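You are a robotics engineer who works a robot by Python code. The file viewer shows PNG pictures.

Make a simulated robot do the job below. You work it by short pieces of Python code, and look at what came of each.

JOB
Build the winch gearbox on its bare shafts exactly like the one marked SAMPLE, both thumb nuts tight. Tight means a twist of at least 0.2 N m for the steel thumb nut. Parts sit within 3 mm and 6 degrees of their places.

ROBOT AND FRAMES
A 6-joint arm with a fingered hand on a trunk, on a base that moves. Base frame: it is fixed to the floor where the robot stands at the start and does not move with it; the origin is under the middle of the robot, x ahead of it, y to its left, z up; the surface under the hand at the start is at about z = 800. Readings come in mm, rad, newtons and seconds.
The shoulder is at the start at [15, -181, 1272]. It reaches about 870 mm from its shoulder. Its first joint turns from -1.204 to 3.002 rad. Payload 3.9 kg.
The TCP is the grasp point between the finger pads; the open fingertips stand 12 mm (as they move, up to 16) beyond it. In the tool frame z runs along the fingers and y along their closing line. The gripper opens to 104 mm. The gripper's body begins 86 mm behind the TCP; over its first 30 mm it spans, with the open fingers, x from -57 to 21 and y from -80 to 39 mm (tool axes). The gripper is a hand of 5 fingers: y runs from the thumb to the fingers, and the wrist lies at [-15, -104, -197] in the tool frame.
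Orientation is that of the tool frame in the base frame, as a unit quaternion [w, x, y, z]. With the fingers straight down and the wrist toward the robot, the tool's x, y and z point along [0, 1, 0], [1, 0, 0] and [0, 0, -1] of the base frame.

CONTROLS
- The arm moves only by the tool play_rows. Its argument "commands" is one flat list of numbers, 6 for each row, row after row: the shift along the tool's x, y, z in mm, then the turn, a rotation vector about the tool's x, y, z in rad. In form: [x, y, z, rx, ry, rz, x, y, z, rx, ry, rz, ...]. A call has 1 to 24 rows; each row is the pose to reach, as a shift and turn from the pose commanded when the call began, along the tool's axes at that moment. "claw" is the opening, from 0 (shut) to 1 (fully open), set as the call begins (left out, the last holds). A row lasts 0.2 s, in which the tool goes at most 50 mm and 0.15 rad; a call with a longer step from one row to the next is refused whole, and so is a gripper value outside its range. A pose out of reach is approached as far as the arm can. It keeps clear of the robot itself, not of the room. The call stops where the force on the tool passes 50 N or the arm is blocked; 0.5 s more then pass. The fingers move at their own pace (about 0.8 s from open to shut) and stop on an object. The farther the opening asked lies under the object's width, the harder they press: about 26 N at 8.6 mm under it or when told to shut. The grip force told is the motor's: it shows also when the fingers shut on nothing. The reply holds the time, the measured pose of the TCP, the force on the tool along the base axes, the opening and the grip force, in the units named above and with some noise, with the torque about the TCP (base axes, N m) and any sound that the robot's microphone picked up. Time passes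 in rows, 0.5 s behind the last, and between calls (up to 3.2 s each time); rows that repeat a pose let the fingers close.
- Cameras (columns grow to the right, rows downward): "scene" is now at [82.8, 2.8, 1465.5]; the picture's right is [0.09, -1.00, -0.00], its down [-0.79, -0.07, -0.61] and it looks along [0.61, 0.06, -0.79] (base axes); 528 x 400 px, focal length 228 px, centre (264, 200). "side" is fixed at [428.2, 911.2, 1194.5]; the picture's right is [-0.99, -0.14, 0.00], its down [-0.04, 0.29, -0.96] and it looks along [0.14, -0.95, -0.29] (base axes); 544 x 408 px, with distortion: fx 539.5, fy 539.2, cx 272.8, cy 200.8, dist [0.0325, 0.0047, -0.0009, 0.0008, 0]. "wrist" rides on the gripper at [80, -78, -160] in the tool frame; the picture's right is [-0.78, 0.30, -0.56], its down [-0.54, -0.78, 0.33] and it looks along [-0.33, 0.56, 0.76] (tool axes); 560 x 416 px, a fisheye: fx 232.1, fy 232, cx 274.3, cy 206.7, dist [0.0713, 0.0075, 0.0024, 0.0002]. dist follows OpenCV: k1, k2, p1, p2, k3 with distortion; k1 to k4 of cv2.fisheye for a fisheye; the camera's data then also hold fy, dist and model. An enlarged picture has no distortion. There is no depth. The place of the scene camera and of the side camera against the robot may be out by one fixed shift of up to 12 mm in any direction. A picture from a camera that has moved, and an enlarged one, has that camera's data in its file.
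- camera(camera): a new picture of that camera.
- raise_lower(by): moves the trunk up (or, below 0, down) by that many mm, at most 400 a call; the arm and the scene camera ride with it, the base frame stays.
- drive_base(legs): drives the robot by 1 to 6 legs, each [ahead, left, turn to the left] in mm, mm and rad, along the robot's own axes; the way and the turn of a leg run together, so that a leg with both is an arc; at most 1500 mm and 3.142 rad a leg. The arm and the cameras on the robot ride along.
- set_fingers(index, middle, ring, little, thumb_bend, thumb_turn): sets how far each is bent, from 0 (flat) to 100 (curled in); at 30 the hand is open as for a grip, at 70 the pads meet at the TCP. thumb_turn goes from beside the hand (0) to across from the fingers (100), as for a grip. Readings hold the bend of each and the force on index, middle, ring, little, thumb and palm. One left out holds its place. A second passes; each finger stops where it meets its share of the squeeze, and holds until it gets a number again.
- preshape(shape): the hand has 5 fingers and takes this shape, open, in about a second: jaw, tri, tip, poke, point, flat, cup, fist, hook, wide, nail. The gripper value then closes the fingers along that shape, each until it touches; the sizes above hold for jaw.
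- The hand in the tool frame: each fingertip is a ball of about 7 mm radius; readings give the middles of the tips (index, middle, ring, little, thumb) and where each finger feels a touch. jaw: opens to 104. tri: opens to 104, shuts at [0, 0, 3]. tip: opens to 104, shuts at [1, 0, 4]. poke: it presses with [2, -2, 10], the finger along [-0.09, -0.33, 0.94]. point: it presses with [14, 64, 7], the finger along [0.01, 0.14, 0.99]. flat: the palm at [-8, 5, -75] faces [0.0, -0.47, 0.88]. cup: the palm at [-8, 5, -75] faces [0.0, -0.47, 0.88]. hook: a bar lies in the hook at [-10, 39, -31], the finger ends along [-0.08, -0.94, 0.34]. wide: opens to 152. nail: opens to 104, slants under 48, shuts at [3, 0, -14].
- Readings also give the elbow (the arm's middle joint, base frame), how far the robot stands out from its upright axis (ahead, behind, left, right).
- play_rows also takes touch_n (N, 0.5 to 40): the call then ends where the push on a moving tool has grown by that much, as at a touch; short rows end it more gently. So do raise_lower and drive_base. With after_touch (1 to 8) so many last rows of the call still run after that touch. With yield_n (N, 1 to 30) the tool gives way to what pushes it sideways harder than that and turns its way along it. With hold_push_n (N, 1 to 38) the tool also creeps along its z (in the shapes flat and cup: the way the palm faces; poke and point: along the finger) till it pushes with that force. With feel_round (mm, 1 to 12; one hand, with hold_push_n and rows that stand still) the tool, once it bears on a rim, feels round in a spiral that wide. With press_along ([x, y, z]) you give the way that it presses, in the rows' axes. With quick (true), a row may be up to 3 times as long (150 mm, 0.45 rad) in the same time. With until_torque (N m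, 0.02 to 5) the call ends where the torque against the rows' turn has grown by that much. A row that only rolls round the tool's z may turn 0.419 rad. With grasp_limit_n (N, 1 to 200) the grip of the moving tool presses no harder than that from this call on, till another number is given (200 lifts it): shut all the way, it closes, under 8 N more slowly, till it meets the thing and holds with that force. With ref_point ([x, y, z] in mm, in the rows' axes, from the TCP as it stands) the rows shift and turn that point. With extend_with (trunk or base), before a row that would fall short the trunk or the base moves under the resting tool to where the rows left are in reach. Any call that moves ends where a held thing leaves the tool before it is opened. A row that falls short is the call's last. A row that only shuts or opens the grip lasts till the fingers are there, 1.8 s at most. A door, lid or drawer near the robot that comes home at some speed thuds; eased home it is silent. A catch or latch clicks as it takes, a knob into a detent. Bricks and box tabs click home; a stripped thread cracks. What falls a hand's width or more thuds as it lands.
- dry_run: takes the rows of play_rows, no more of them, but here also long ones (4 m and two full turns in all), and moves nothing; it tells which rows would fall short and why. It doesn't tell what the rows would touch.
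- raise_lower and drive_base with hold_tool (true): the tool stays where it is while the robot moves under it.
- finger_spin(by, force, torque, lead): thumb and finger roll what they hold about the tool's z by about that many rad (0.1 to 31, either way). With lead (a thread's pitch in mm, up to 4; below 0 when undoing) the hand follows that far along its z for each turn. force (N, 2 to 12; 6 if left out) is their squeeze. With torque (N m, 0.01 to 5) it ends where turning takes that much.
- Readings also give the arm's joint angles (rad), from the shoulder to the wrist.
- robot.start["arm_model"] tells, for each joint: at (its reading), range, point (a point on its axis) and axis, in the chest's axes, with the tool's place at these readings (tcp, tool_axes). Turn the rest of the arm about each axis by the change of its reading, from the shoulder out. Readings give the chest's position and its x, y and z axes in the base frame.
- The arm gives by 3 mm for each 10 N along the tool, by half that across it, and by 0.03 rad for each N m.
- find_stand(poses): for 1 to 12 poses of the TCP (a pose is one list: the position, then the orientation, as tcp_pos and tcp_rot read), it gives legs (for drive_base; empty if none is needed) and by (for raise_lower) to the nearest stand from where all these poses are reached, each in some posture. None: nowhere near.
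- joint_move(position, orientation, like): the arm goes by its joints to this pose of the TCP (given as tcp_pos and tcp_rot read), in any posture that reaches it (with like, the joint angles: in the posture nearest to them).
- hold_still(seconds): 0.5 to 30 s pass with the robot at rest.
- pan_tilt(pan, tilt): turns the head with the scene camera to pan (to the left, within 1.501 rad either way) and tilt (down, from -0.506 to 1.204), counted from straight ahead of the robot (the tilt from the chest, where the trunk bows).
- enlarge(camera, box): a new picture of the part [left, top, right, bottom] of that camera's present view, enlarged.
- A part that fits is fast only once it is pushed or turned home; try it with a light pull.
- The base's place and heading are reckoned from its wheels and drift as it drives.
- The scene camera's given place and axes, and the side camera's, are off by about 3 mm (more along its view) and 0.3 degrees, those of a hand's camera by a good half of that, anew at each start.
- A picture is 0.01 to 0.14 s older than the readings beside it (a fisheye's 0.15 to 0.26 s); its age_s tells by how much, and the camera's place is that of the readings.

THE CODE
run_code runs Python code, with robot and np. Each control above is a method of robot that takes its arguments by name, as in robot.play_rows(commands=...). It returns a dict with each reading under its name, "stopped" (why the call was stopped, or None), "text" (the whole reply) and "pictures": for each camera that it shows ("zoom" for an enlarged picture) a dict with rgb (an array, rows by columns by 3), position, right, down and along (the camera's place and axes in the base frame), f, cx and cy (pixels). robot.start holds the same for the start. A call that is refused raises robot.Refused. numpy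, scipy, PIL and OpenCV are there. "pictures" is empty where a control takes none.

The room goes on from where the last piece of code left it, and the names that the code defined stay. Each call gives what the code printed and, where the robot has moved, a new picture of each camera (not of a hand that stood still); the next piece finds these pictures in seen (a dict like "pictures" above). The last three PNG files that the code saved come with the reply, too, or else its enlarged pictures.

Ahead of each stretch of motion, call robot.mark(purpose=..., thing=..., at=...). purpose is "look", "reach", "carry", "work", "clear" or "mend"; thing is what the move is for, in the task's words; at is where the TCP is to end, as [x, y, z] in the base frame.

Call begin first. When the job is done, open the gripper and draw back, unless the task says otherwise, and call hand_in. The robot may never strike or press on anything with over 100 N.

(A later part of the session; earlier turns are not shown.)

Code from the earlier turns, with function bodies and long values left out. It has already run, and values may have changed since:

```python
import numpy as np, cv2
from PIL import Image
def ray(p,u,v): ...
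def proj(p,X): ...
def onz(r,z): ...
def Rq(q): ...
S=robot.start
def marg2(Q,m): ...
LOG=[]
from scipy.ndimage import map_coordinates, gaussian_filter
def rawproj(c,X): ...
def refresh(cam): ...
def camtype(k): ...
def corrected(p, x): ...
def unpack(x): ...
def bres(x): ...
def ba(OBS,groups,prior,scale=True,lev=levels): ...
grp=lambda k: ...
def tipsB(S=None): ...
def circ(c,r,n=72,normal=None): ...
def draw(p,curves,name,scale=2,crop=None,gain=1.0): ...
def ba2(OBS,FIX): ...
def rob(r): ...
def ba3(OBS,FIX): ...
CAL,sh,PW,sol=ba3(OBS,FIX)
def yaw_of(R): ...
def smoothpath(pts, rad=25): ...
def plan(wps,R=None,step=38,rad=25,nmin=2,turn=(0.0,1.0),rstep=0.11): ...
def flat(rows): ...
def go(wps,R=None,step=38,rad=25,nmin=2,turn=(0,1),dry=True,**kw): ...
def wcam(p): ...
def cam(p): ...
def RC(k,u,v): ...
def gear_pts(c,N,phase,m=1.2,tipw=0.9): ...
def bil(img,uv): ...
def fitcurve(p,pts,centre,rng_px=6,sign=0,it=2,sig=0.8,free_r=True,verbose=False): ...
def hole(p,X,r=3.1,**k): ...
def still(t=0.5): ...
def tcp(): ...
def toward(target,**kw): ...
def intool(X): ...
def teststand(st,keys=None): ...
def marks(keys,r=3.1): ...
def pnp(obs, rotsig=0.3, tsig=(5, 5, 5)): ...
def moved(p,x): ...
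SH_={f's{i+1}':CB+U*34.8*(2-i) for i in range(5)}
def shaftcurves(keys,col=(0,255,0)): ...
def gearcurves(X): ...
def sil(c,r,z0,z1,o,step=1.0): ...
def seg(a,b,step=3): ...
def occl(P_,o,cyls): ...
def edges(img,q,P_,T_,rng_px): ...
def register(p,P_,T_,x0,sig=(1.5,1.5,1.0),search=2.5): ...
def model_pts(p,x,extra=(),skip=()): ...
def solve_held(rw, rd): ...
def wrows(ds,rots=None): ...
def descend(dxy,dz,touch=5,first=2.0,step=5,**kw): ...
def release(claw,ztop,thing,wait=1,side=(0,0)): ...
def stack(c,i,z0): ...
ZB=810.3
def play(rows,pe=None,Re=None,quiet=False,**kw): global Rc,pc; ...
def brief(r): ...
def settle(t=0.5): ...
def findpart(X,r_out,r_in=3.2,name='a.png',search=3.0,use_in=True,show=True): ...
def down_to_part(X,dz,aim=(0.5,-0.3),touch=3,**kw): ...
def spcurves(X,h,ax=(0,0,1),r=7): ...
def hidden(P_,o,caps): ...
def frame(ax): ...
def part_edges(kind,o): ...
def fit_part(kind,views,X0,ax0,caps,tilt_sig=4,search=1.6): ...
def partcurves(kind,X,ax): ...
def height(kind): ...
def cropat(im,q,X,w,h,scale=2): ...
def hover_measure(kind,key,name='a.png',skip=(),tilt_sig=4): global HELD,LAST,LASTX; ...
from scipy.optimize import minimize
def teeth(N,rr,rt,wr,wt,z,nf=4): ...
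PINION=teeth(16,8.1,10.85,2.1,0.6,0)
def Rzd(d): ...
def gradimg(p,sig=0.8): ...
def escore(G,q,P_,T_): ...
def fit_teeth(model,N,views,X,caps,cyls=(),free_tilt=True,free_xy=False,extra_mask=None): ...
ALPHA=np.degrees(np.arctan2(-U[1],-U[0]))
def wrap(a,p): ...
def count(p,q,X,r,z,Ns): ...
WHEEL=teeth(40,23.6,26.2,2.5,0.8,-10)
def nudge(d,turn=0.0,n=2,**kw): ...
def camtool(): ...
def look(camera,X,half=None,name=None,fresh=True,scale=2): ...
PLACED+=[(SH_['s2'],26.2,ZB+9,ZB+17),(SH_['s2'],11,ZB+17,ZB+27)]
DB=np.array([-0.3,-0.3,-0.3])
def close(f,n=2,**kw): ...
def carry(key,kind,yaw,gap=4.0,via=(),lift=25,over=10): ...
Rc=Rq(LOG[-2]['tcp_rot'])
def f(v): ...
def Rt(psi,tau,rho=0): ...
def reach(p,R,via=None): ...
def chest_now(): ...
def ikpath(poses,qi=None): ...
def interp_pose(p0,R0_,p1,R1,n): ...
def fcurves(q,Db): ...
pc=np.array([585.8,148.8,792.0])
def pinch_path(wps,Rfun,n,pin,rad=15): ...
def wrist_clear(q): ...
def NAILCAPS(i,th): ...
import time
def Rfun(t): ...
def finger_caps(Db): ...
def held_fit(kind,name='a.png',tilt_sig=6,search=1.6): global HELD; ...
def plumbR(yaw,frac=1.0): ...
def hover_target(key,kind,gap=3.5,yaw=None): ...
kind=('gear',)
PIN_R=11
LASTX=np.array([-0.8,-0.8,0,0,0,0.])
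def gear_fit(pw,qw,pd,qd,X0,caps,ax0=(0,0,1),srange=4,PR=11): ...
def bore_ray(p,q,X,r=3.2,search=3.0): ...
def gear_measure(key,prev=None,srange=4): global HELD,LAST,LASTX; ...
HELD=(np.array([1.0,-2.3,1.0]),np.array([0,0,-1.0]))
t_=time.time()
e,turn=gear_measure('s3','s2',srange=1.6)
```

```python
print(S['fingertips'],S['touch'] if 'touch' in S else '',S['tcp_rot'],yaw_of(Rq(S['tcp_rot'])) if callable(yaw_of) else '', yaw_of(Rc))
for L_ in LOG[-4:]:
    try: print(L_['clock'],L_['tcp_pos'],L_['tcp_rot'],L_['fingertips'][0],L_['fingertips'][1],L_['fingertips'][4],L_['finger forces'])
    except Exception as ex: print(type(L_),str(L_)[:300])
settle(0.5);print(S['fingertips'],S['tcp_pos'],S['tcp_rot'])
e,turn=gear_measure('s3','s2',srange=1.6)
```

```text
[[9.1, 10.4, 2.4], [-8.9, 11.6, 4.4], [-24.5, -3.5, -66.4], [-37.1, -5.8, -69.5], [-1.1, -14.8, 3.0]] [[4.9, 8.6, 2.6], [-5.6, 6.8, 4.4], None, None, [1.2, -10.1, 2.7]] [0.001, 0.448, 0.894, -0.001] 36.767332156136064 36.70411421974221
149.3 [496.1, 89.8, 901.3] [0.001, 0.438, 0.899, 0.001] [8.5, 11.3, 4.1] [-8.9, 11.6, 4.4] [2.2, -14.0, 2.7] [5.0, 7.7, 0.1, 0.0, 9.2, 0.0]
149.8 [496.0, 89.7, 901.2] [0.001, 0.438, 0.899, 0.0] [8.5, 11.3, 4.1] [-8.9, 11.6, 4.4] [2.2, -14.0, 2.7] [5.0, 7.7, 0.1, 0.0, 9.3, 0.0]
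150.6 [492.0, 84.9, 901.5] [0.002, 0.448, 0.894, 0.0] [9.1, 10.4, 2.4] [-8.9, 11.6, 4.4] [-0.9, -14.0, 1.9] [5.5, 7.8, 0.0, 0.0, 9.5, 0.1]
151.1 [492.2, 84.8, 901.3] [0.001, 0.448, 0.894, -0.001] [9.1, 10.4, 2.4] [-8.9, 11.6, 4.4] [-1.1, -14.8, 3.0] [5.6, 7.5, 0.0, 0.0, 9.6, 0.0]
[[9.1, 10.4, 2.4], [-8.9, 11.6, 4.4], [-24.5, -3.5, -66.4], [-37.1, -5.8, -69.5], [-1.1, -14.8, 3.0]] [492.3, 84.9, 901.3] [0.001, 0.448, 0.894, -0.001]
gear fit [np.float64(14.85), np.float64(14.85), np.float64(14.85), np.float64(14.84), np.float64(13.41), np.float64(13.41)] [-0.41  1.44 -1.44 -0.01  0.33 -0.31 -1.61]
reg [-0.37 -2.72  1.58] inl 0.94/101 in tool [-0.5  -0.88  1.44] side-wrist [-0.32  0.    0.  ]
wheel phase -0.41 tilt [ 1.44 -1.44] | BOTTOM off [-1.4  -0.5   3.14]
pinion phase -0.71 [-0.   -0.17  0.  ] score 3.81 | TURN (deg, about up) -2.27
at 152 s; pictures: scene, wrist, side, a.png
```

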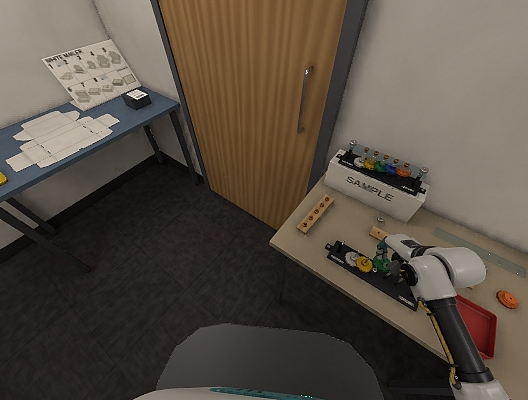

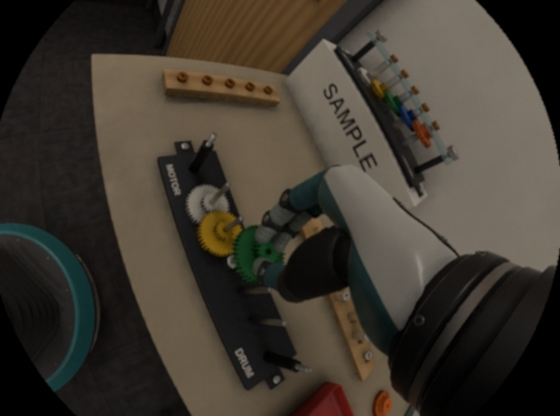

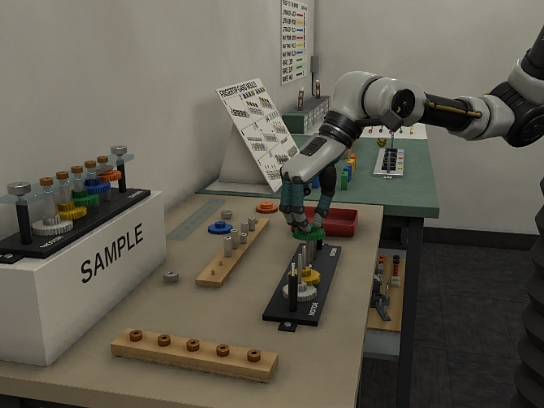

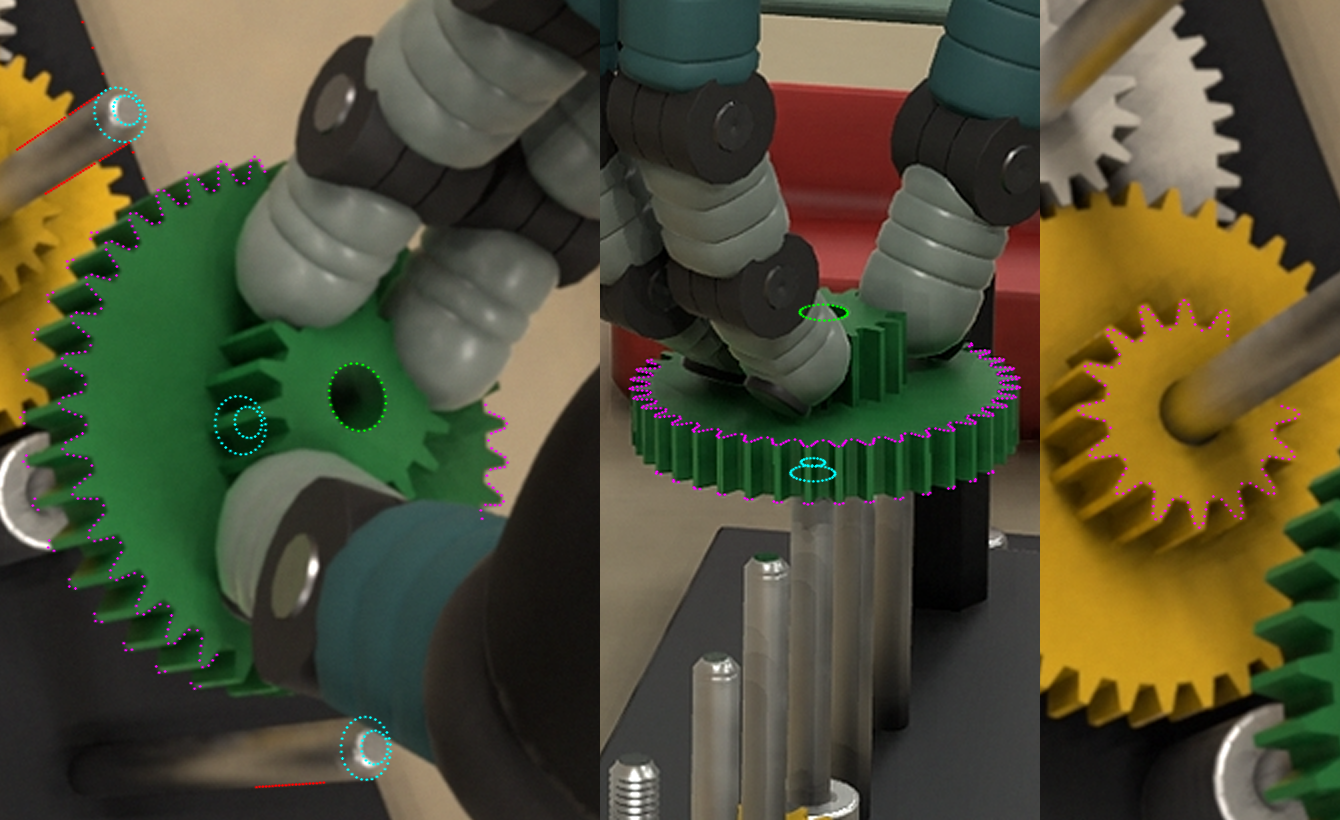

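```python
def descend(dxy,dz,touch=5,first=2.0,step=5,turn=0.0,**kw):
    ds=[[dxy[0],dxy[1],-min(first,dz)*0.4],[dxy[0],dxy[1],-min(first,dz)]];z=first
    for s in (2.5,2.5,3,4):
        if z<dz-1e-6: z=min(dz,z+s);ds.append([dxy[0],dxy[1],-z])
    while z<dz-1e-6:
        rem=dz-z;z+=step if rem>step+3 else (rem/2 if rem>3 else rem);ds.append([dxy[0],dxy[1],-z])
    rv=Rc.T@np.array([0,0,np.radians(turn)])
    rows=[list(Rc.T@np.array(d,float))+list(rv*(0.7 if i==0 else 1)) for i,d in enumerate(ds)]
    return play(rows,touch_n=touch,**kw)
z0=pc[2];dz=e[2]+877.15-(ZB+18)+0.8
r=descend([1.15,0.4],dz,touch=4,turn=-2.2)
print('went',z0-pc[2],'of',dz)
settle();print(S['mean force'],S['finger forces'])
look('wrist',tcp()-[0,0,10],60,'a.png',scale=2)
look('side',tcp()-[0,0,10],40,'b.png')
```

```text
t 154.8 | pos [492.8, 87.3, 848.2] cmd [492.03  85.76 847.26] | F [-0.4, -0.3, 3.4] | w 10.7 gf 9.9 ff [5.6, 8.2, 0.0, 0.0, 11.2, 0.1] | tips [9.0, 10.6, 2.4] [-0.3, -13.6, 2.6]
   > touch: [[4.4, 7.8, 3.1], [-6.1, 8.0, 5.1], -, -, [0.4, -11.1, 3.8]]
went 52.79231199755634 of 52.79231199755627
[-0.27, -0.02, 3.54] [5.6, 8.3, 0.0, 0.1, 11.3, 0.0]
at 155 s; pictures: scene, wrist, side, a.png, b.png
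```

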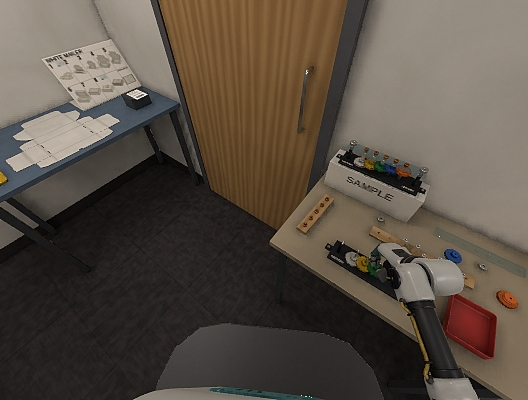

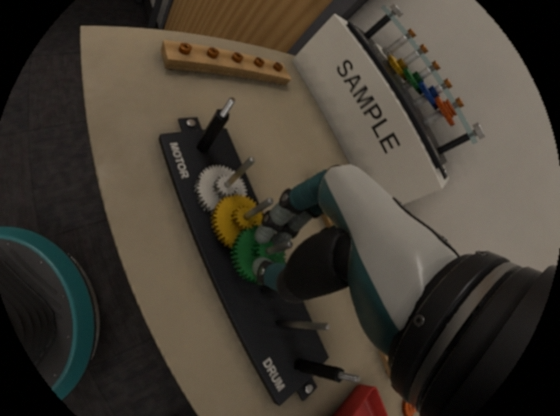

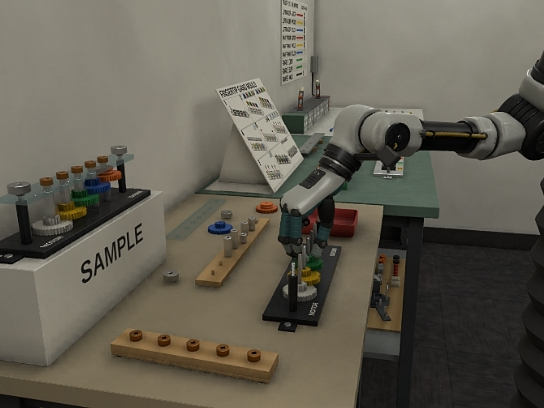

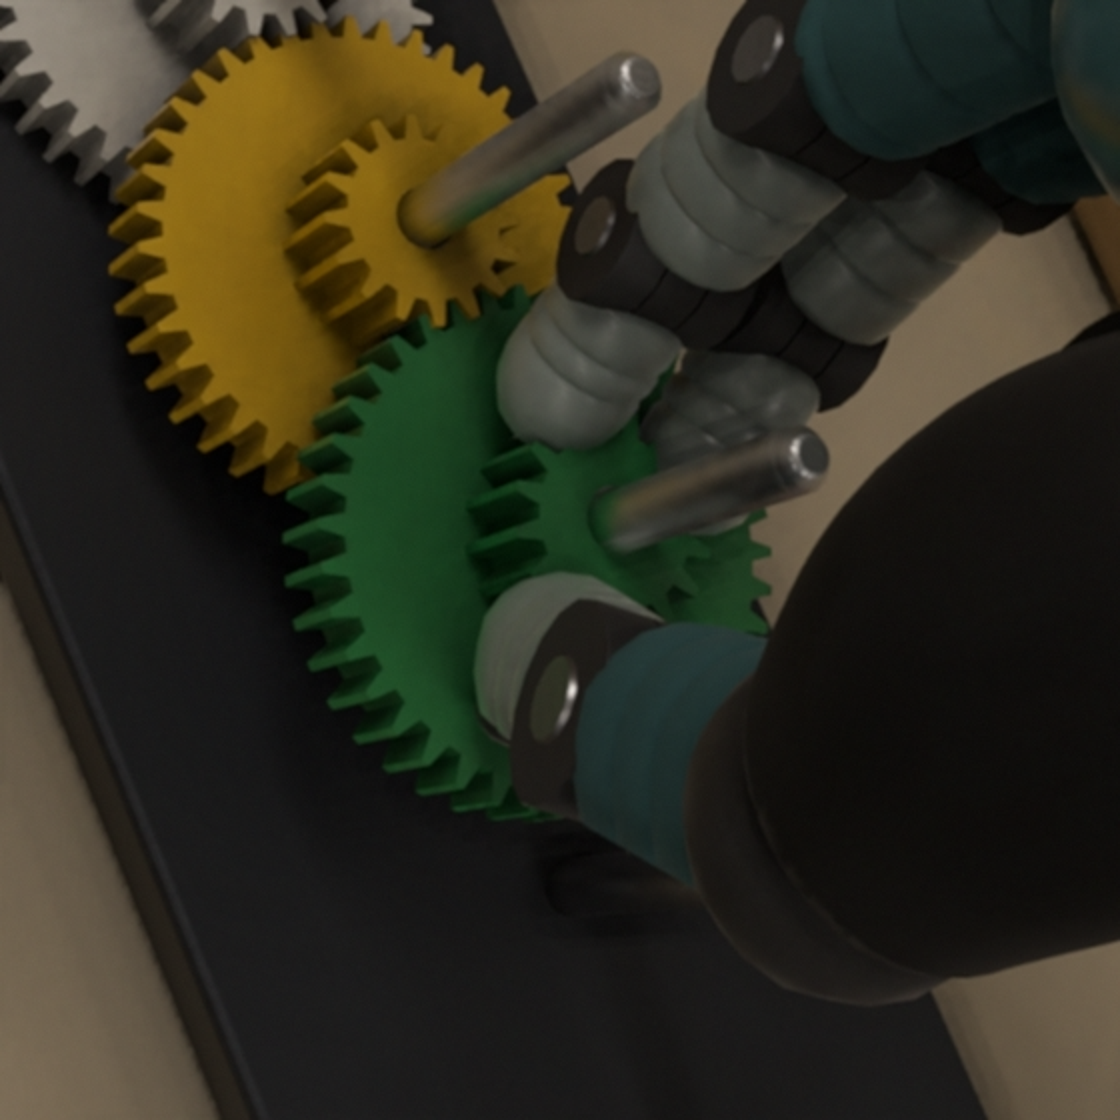

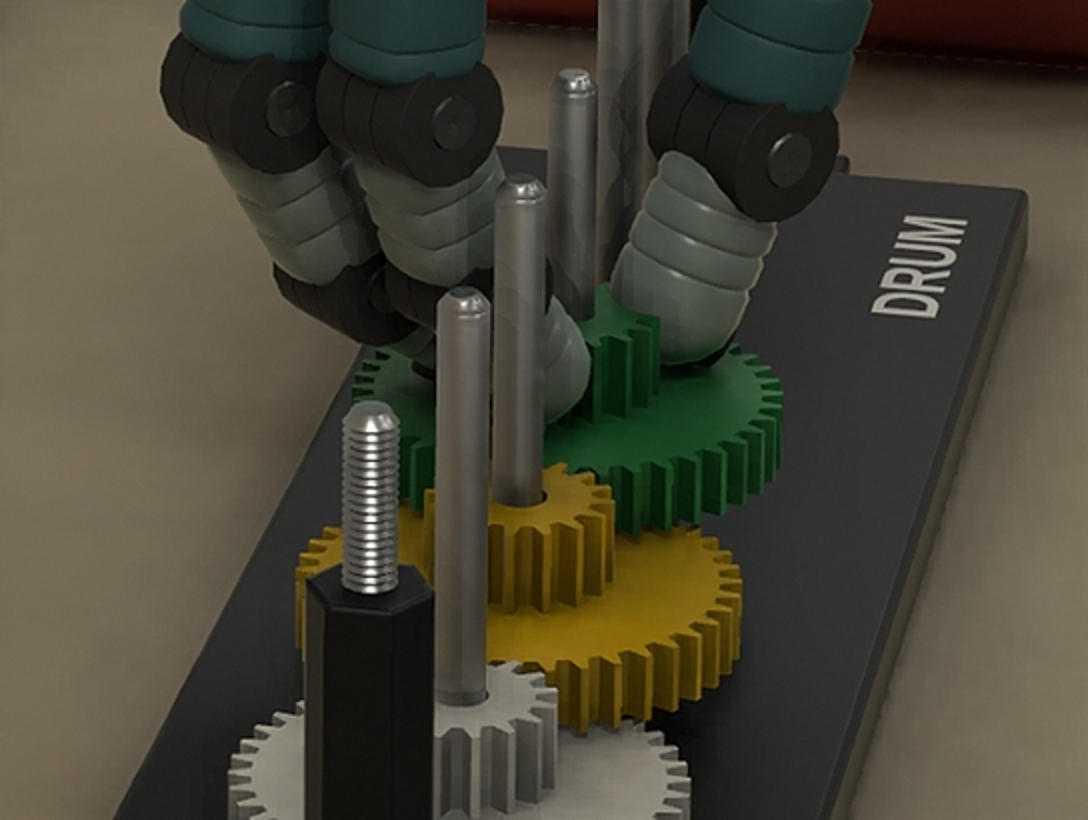

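```python
r=release(0.25,897,'green gear')
PLACED+= [(SH_['s3'].copy(),26.2,ZB+18,ZB+26),(SH_['s3'].copy(),10.9,ZB+26,ZB+36)]
g=np.array(PW['sp5'])+DB
robot.mark(purpose='reach',thing='27 mm spacer',at=[float(g[0]),float(g[1]),float(g[2]-2)])
r=go([[pc[0]+60,pc[1]-30,900],[g[0]-15,g[1]+20,890],[g[0],g[1],g[2]+32],[g[0],g[1],g[2]+17]],R=10,rad=28,step=34,turn=(0.15,0.9))
settle()
X=findpart(g,7)
look('side',SH_['s3']-[0,0,35],40,'b.png')
```

```text
t 157.3 | pos [491.5, 87.8, 896.2] cmd [492.03  85.76 897.  ] | F [-0.2, -0.3, 0.9] | w 25.8 gf 0.1 ff [0.0, 0.0, 0.0, 0.0, 0.0, 0.0] | tips [8.9, 20.1, 3.9] [-0.4, -18.5, 2.6]
t 159.8 | pos [632.7, -82.3, 854.4] cmd [631.98 -81.48 856.29] | F [-0.2, 0.1, -0.5] | w 25.9 gf 0.1 ff [0.0, 0.0, 0.1, 0.0, 0.1, 0.1] | tips [8.9, 20.1, 3.9] [0.2, -20.7, 2.8]
part [632.76 -81.02 839.29] in tool [-1.23 -1.86 14.81] score 4.13
at 160 s; pictures: scene, wrist, side, a.png, b.png
```

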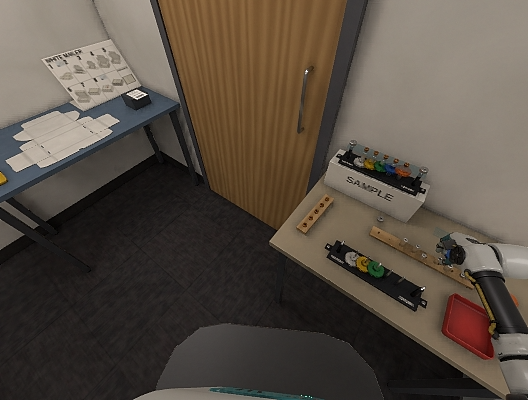

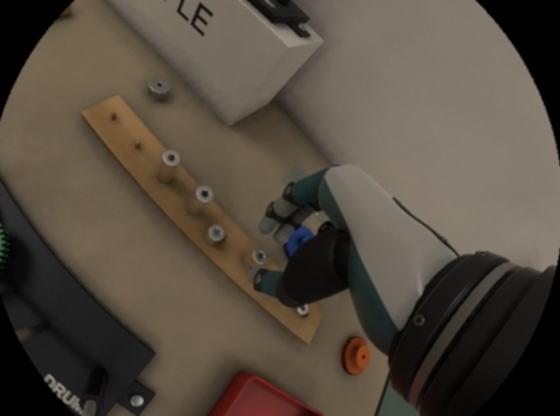

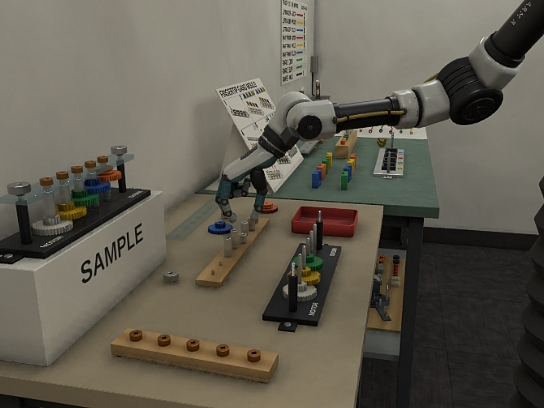

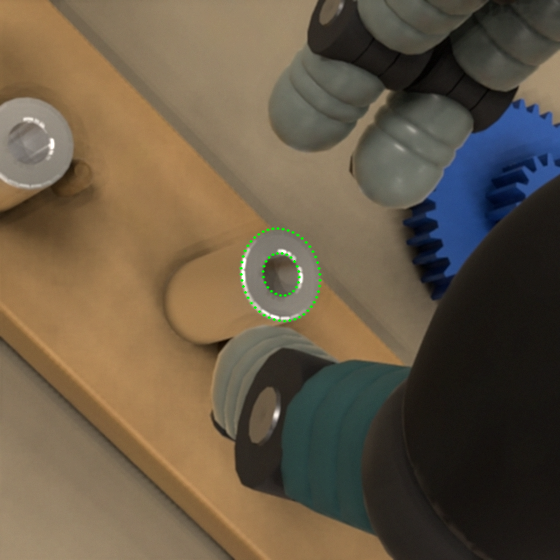

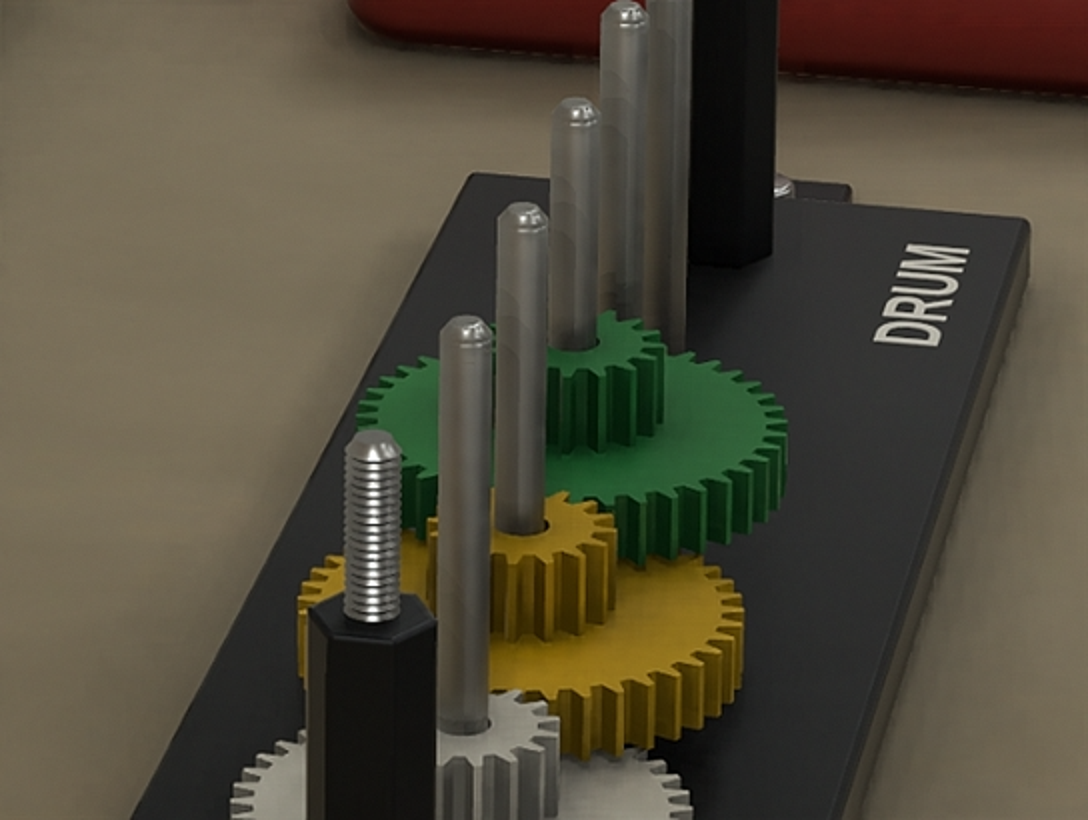

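```python
print(tcp())
r=down_to_part(X,17.8,aim=(0.9,0.2),claw=0.21,touch=2.5)
settle();X=findpart(X,7,show=False)
```

```text
[634.4 -79.5 854.1]
t 162.6 | pos [629.1, -82.8, 837.3] cmd [630.32 -83.94 838.49] | F [0.3, 0.2, 0.4] | w 22.6 gf 0.0 ff [0.0, 0.0, 0.0, 0.1, 0.0, 0.1] | tips [8.5, 18.2, 3.9] [0.5, -18.4, 2.4]
part [630.11 -81.2  839.29] in tool [ 1.32  1.16 -1.79] score 3.89
at 163 s; pictures: scene, wrist, side, 1053_zoom.png
```

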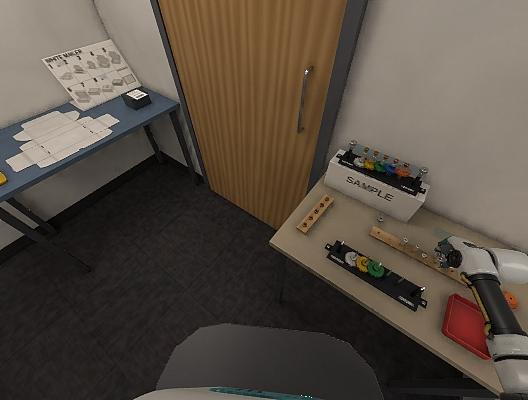

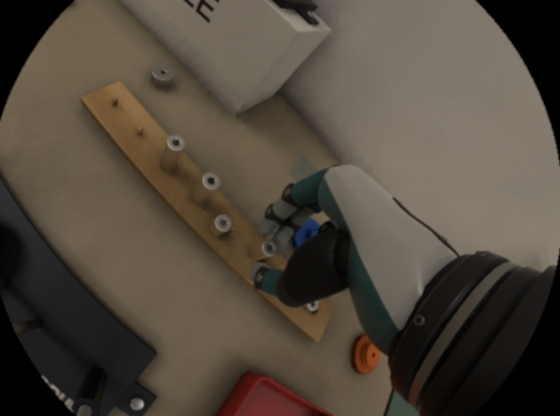

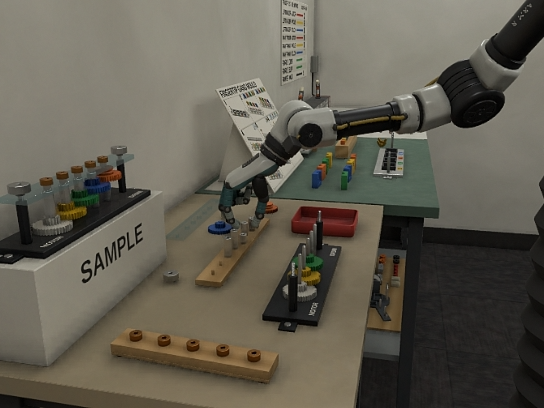

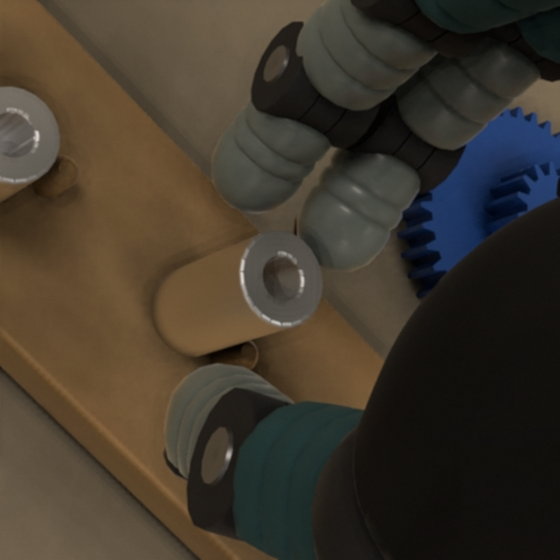

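```python
ok=close(8);print(ok,S['fingertips'])
if min(S['finger forces'][0],S['finger forces'][1],S['finger forces'][4])>1.0:
    robot.mark(purpose='carry',thing='27 mm spacer',at=[489.8,53.0,858.0])
    r=play(wrows([[0,0,3],[0,0,9],[0,0,17],[0,0,24]]));settle();print(S['finger forces'])
    kind=('spacer',27);HELD=(np.array([1.4,0.5,-1.8]),np.array([0,0,-1.0]));LASTX=np.array([-1.0,0,0,0,0,0.])
    held_fit(kind,search=2.5)
```

```text
t 164.4 | pos [629.3, -82.8, 837.5] cmd [630.32 -83.94 838.49] | F [0.6, -0.3, 0.6] | w 8.3 gf 8.2 ff [4.3, 2.5, 0.0, 0.1, 5.9, 0.0] | tips [8.7, 13.0, 4.0] [0.2, -9.1, 2.0]
   > mean force: [0.0, -0.08, -0.22]
   > touch: [[7.1, 8.0, 3.7], [-4.1, 3.8, 2.7], -, -, [1.8, -4.5, 1.8]]
True [[8.7, 13.0, 4.0], [-8.9, 6.7, 2.7], [-25.3, -6.5, -58.0], [-35.7, -8.1, -65.0], [0.2, -9.1, 2.0]]
t 165.7 | pos [630.9, -84.9, 862.1] cmd [630.32 -83.94 862.49] | F [0.6, 0.2, -0.5] | w 6.2 gf 7.8 ff [5.3, 2.6, 0.1, 0.0, 6.6, 0.1] | tips [8.6, 10.7, 3.8] [-0.3, -9.4, 2.8]
   > touch: [[6.7, 7.0, 3.8], [-4.6, 3.9, 2.6], -, -, [1.3, -5.0, 3.4]]
[5.4, 2.6, 0.0, 0.0, 6.6, 0.0]
slide 0.71 inl ['0.48/73', '0.68/91'] | tilt deg [1.   1.39] | in tool [ 1.95  1.01 -0.93] [1.28 1.16]
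at 166 s; pictures: scene, wrist, side, a.png
```

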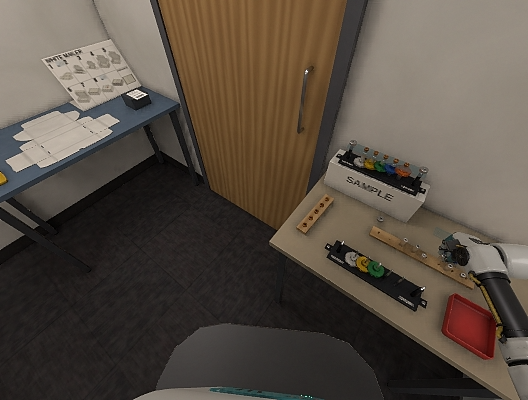

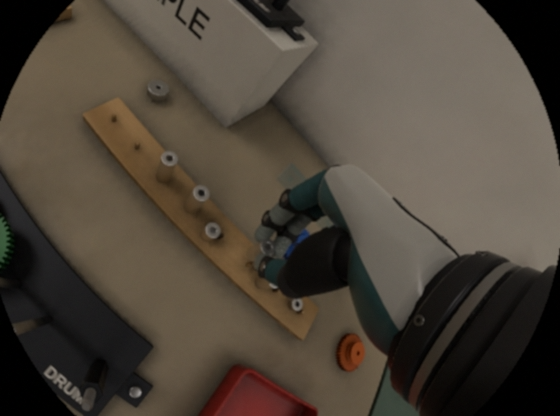

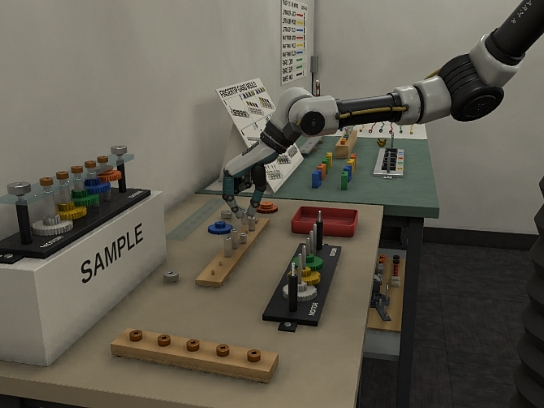

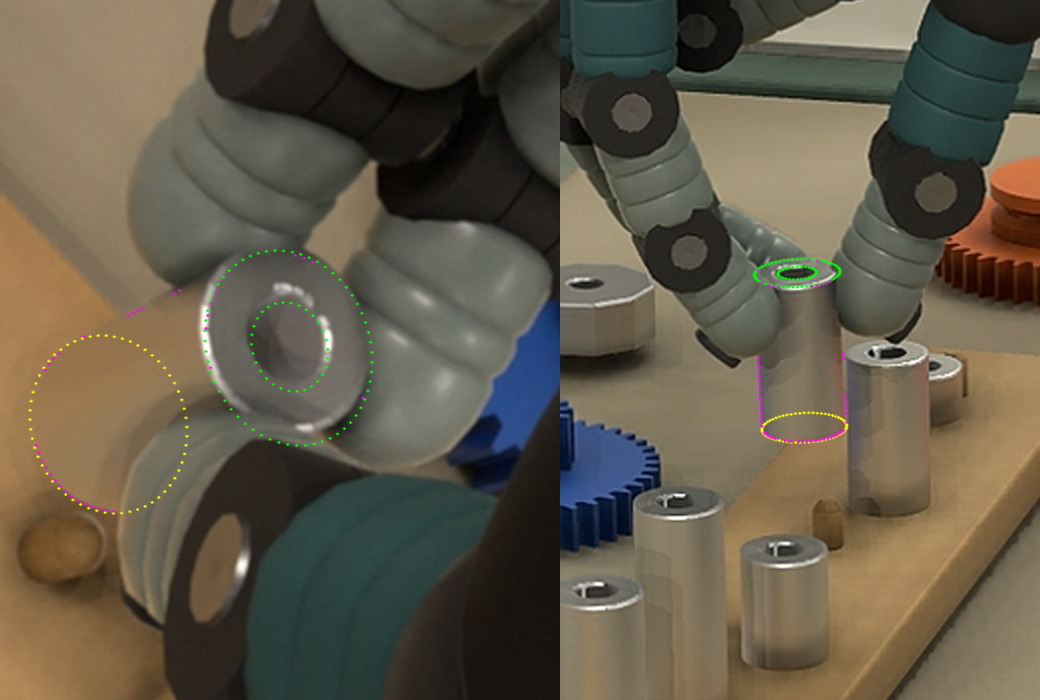

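```python
HELD=(np.array([1.9,0.9,-1.5]),HELD[1])
LASTX=np.array([-1.0,-1.0,0.6,0,0,0.]);CMDOFF=np.array([0.0,0.8,-0.3])
r=carry('s4',kind,plumbR(38,0.6),gap=4.0,over=6,lift=20)
print(S['finger forces'])
e=hover_measure(kind,'s4')
```

```text
t 169.2 | pos [489.1, 50.0, 907.4] cmd [489.3   49.5  907.51] | F [-0.6, 0.6, 0.2] | w 6.3 gf 8.0 ff [5.4, 2.5, 0.1, 0.1, 6.2, 0.0] | tips [8.6, 10.7, 3.8] [-0.3, -9.4, 2.8]
   > touch: [[5.9, 7.5, 4.1], [-4.3, 4.2, 3.6], -, -, [1.0, -5.8, 2.9]]
[5.5, 2.5, 0.1, 0.1, 6.1, 0.0]
reg [-1.73 -1.23  0.58] inl 0.93/182 | slide 0.07 inl ['0.79/76', '0.82/89'] | tilt deg [1.88 0.82] | in tool [ 2.64  0.97 -2.12]
bottom off shaft [-0.7   0.48  4.81] top off [ 0.19  0.87 31.79]
at 170 s; pictures: scene, wrist, side, a.png
```

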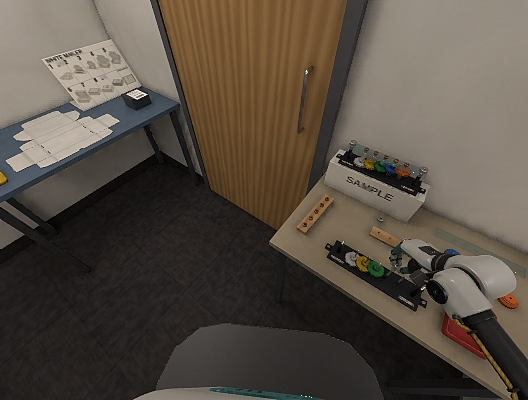

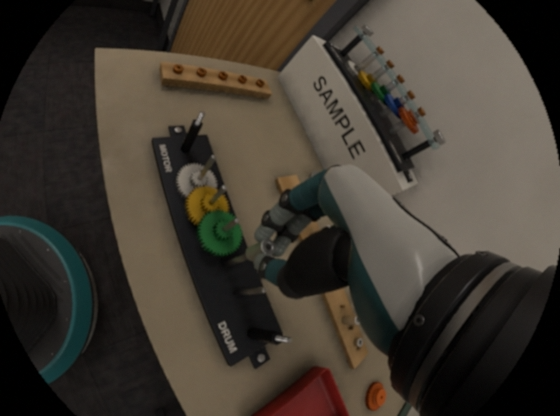

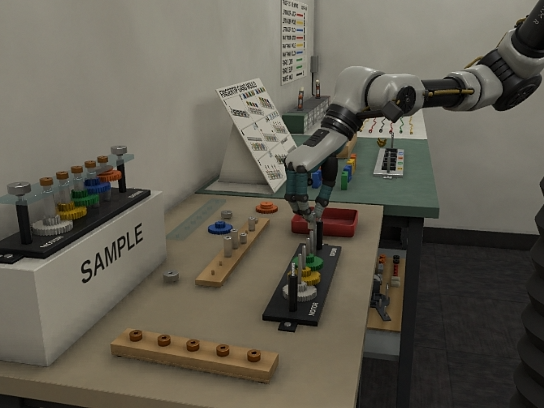

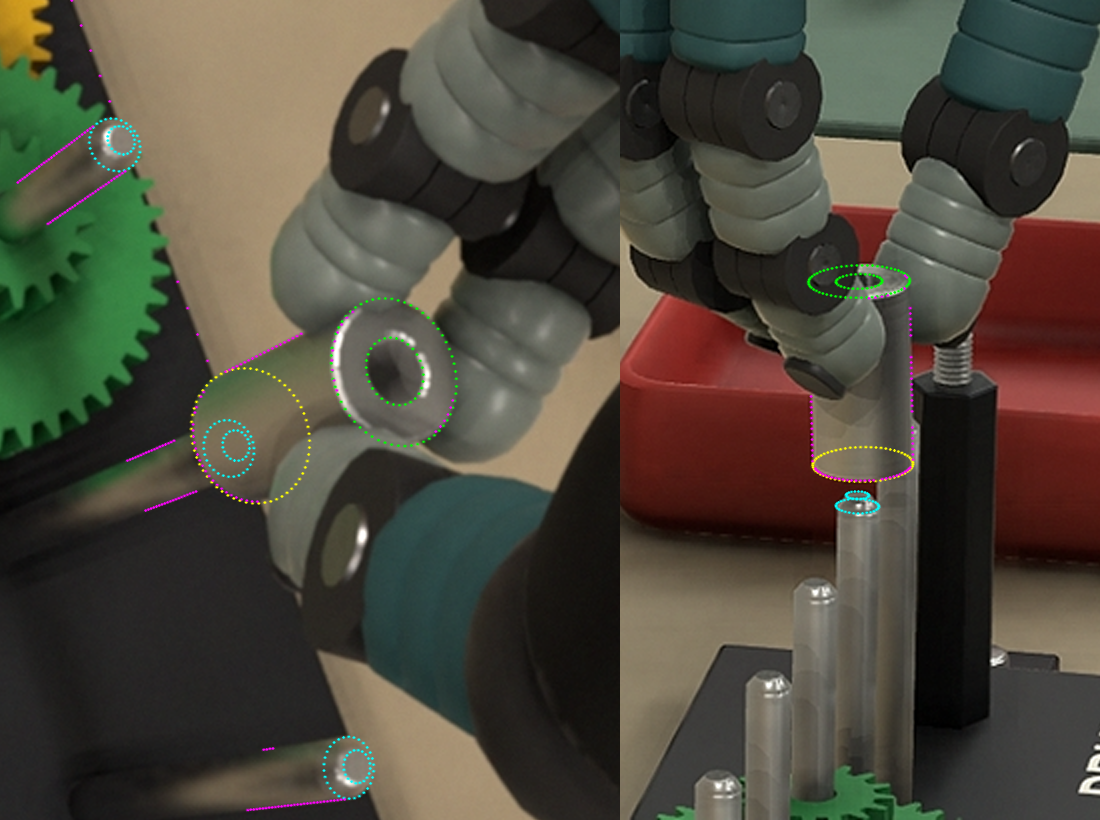

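```python
r=descend([0.45,-0.45],pc[2]-858.5,touch=3.5)
print(S['finger forces'])
look('wrist',tcp(),60,'a.png',scale=1)
look('side',tcp(),45,'b.png',scale=1)
```

```text
t 173.1 | pos [487.9, 50.1, 857.5] cmd [489.75  49.05 858.5 ] | F [0.3, 0.0, -0.7] | w 6.5 gf 6.1 ff [4.1, 2.2, 0.1, 0.1, 4.4, 0.0] | tips [8.6, 10.7, 3.8] [0.5, -11.1, 3.0]
   > touch: [[6.6, 7.1, 3.9], [-4.5, 4.1, 3.5], -, -, [1.3, -5.5, 2.4]]
[4.1, 2.2, 0.1, 0.1, 4.4, 0.0]
at 173 s; pictures: scene, wrist, side, a.png, b.png
```

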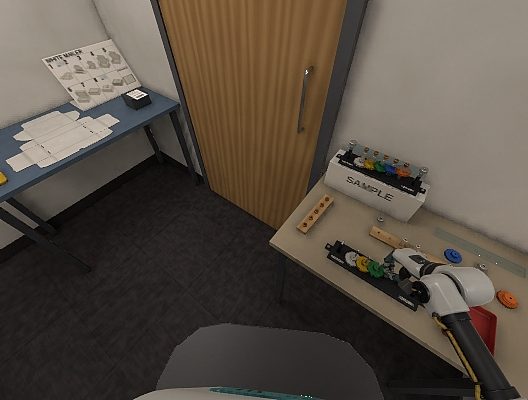

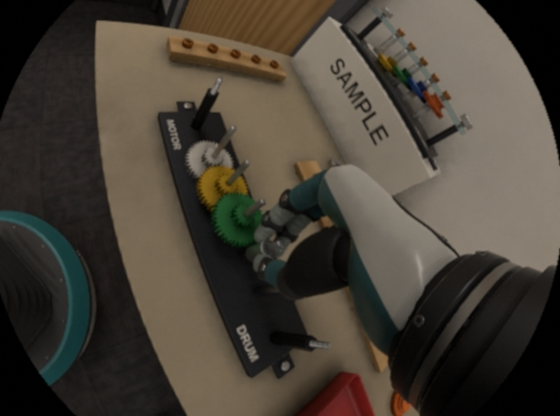

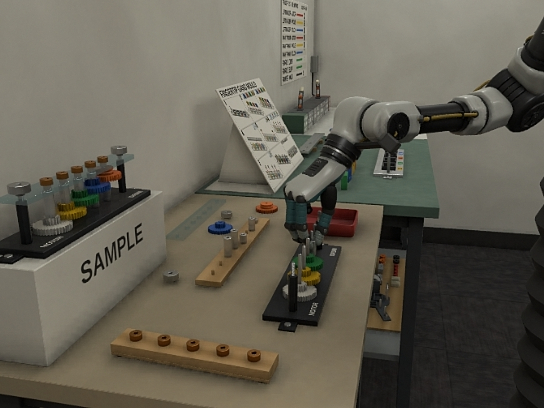

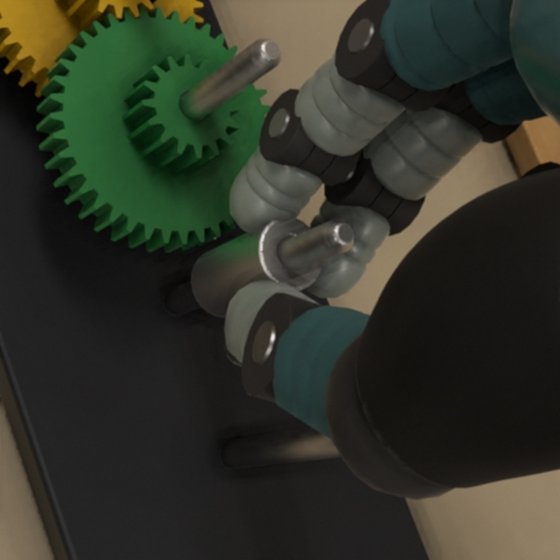

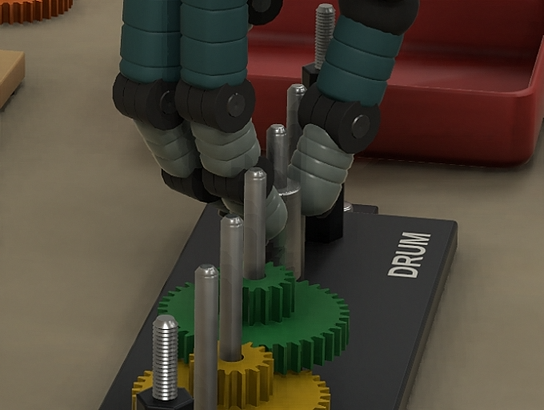

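```python
r=release(0.2,900,'27 mm spacer')
PLACED.append((SH_['s4'].copy(),7,ZB,ZB+27))
g=np.array(PW['blue'])+DB
robot.mark(purpose='reach',thing='blue gear',at=[float(g[0]),float(g[1]),float(g[2]+1)])
r=go([[pc[0]+60,pc[1]-30,903],[g[0]-25,g[1]+22,885],[g[0],g[1],g[2]+35],[g[0],g[1],g[2]+16.5]],R=-5,claw=0.30,rad=28,step=36,turn=(0.15,0.9))
settle()
X=findpart(g,None)
look('scene',SH_['s4']-[0,0,40],25,'b.png')
```

```text
t 174.8 | pos [490.1, 48.6, 897.8] cmd [489.75  49.05 900.  ] | F [0.7, 0.3, 0.6] | w 21.0 gf 0.1 ff [0.0, 0.1, 0.1, 0.0, 0.0, 0.0] | tips [8.3, 16.4, 3.6] [0.4, -17.6, 2.9]
t 178.3 | pos [694.2, -132.6, 835.2] cmd [ 693.87 -133.9   834.78] | F [-0.2, 0.1, -0.7] | w 30.6 gf 0.1 ff [0.0, 0.0, 0.0, 0.0, 0.1, 0.1] | tips [8.9, 22.4, 4.0] [0.2, -23.1, 2.8]
part [ 693.07 -134.53  818.28] in tool [-1.77 -1.03 16.81] score 4.39
at 179 s; pictures: scene, wrist, side, a.png, b.png
```

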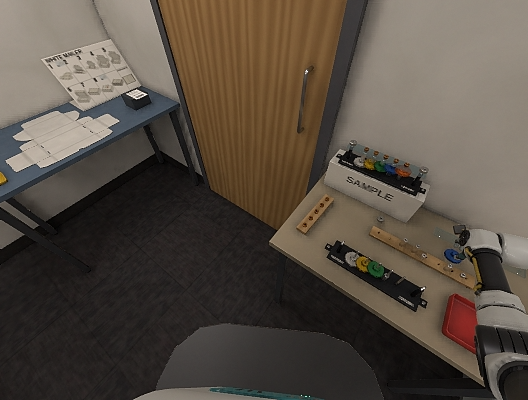

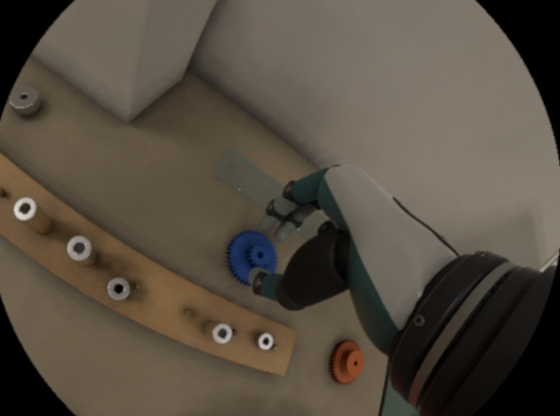

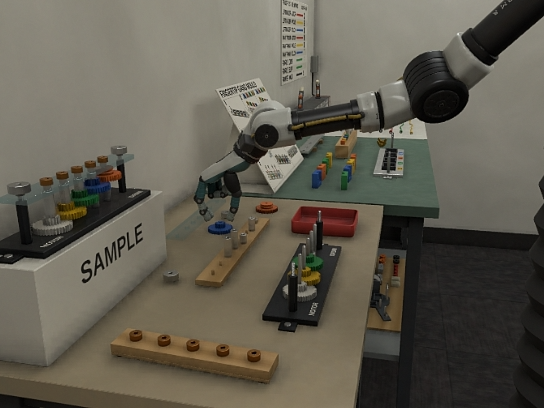

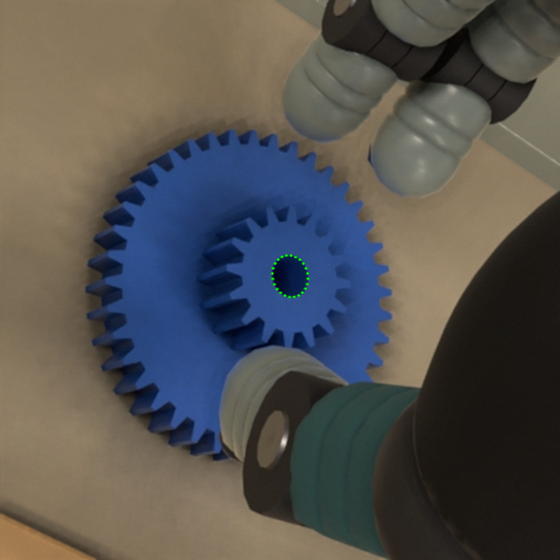

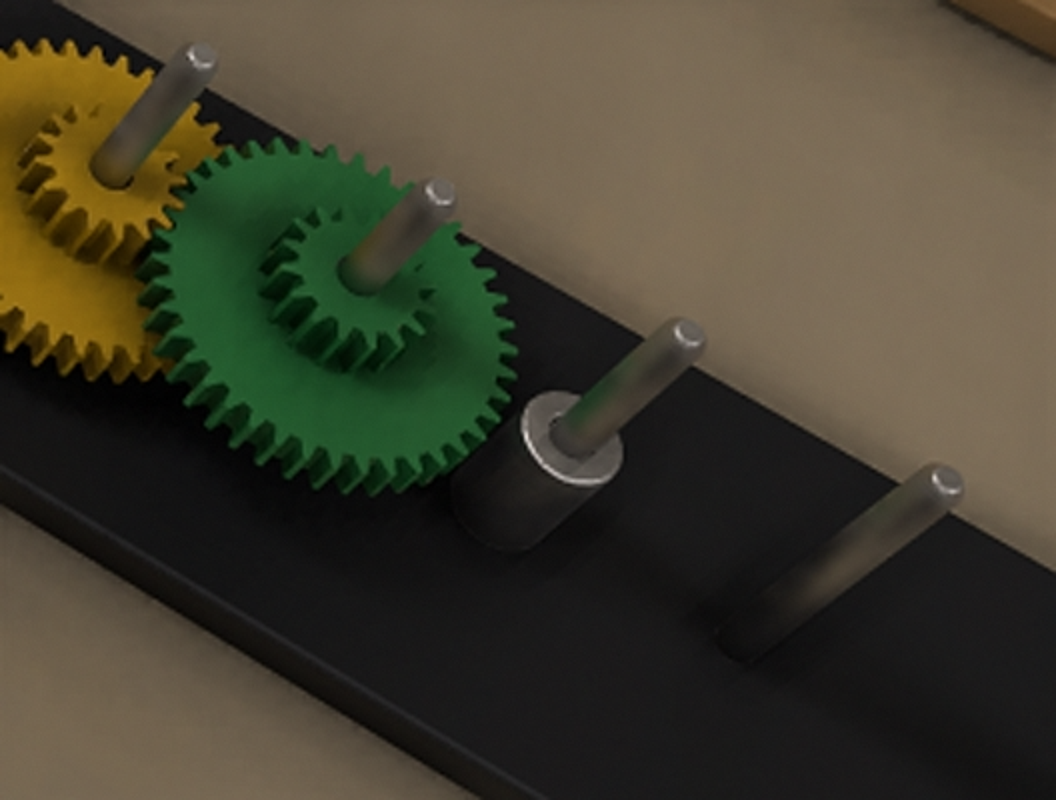

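```python
PLATEPICS=[]
for c_ in ([772,-75,808],[768,-115,808]):
    p_=look('wrist',np.array(c_,float));PLATEPICS.append(p_)
r=down_to_part(X,15.0,aim=(0.3,-0.5),claw=0.27,touch=2.5)
print(intool(X))
close(9)
print(S['fingertips'],S['finger forces'])
X=findpart(X,None)
look('side',X,30,'b.png')
```

```text
t 180.3 | pos [692.6, -134.7, 819.3] cmd [ 693.16 -135.92  819.78] | F [1.1, 0.2, 1.1] | w 28.8 gf 0.1 ff [1.2, 0.1, 0.0, 0.0, 0.2, 0.0] | tips [8.6, 21.9, 4.1] [0.3, -22.3, 2.5]
   > touch: [[9.2, 23.1, 12.4], -, -, -, -]
[0.2  0.45 1.02]
t 181.4 | pos [692.8, -134.8, 819.7] cmd [ 693.16 -135.92  819.78] | F [1.2, -0.5, 2.9] | w 11.9 gf 4.9 ff [0.3, 2.1, 0.1, 0.0, 1.1, 0.0] | tips [7.9, 8.4, 4.7] [0.3, -22.3, 2.5]
   > mean force: [0.3, 0.19, 2.1]
   > touch: [-, [-9.8, 3.0, 8.2], -, -, [2.2, -20.9, 8.4]]
[[7.9, 8.4, 4.7], [-8.4, 7.2, 3.3], [-25.6, -7.8, -55.3], [-35.5, -8.2, -62.6], [0.3, -22.3, 2.5]] [0.3, 2.1, 0.1, 0.0, 1.1, 0.0]
part [ 695.19 -134.51  818.28] in tool [0.49 2.34 1.43] score 1.7
at 181 s; pictures: scene, wrist, side, a.png, b.png
```

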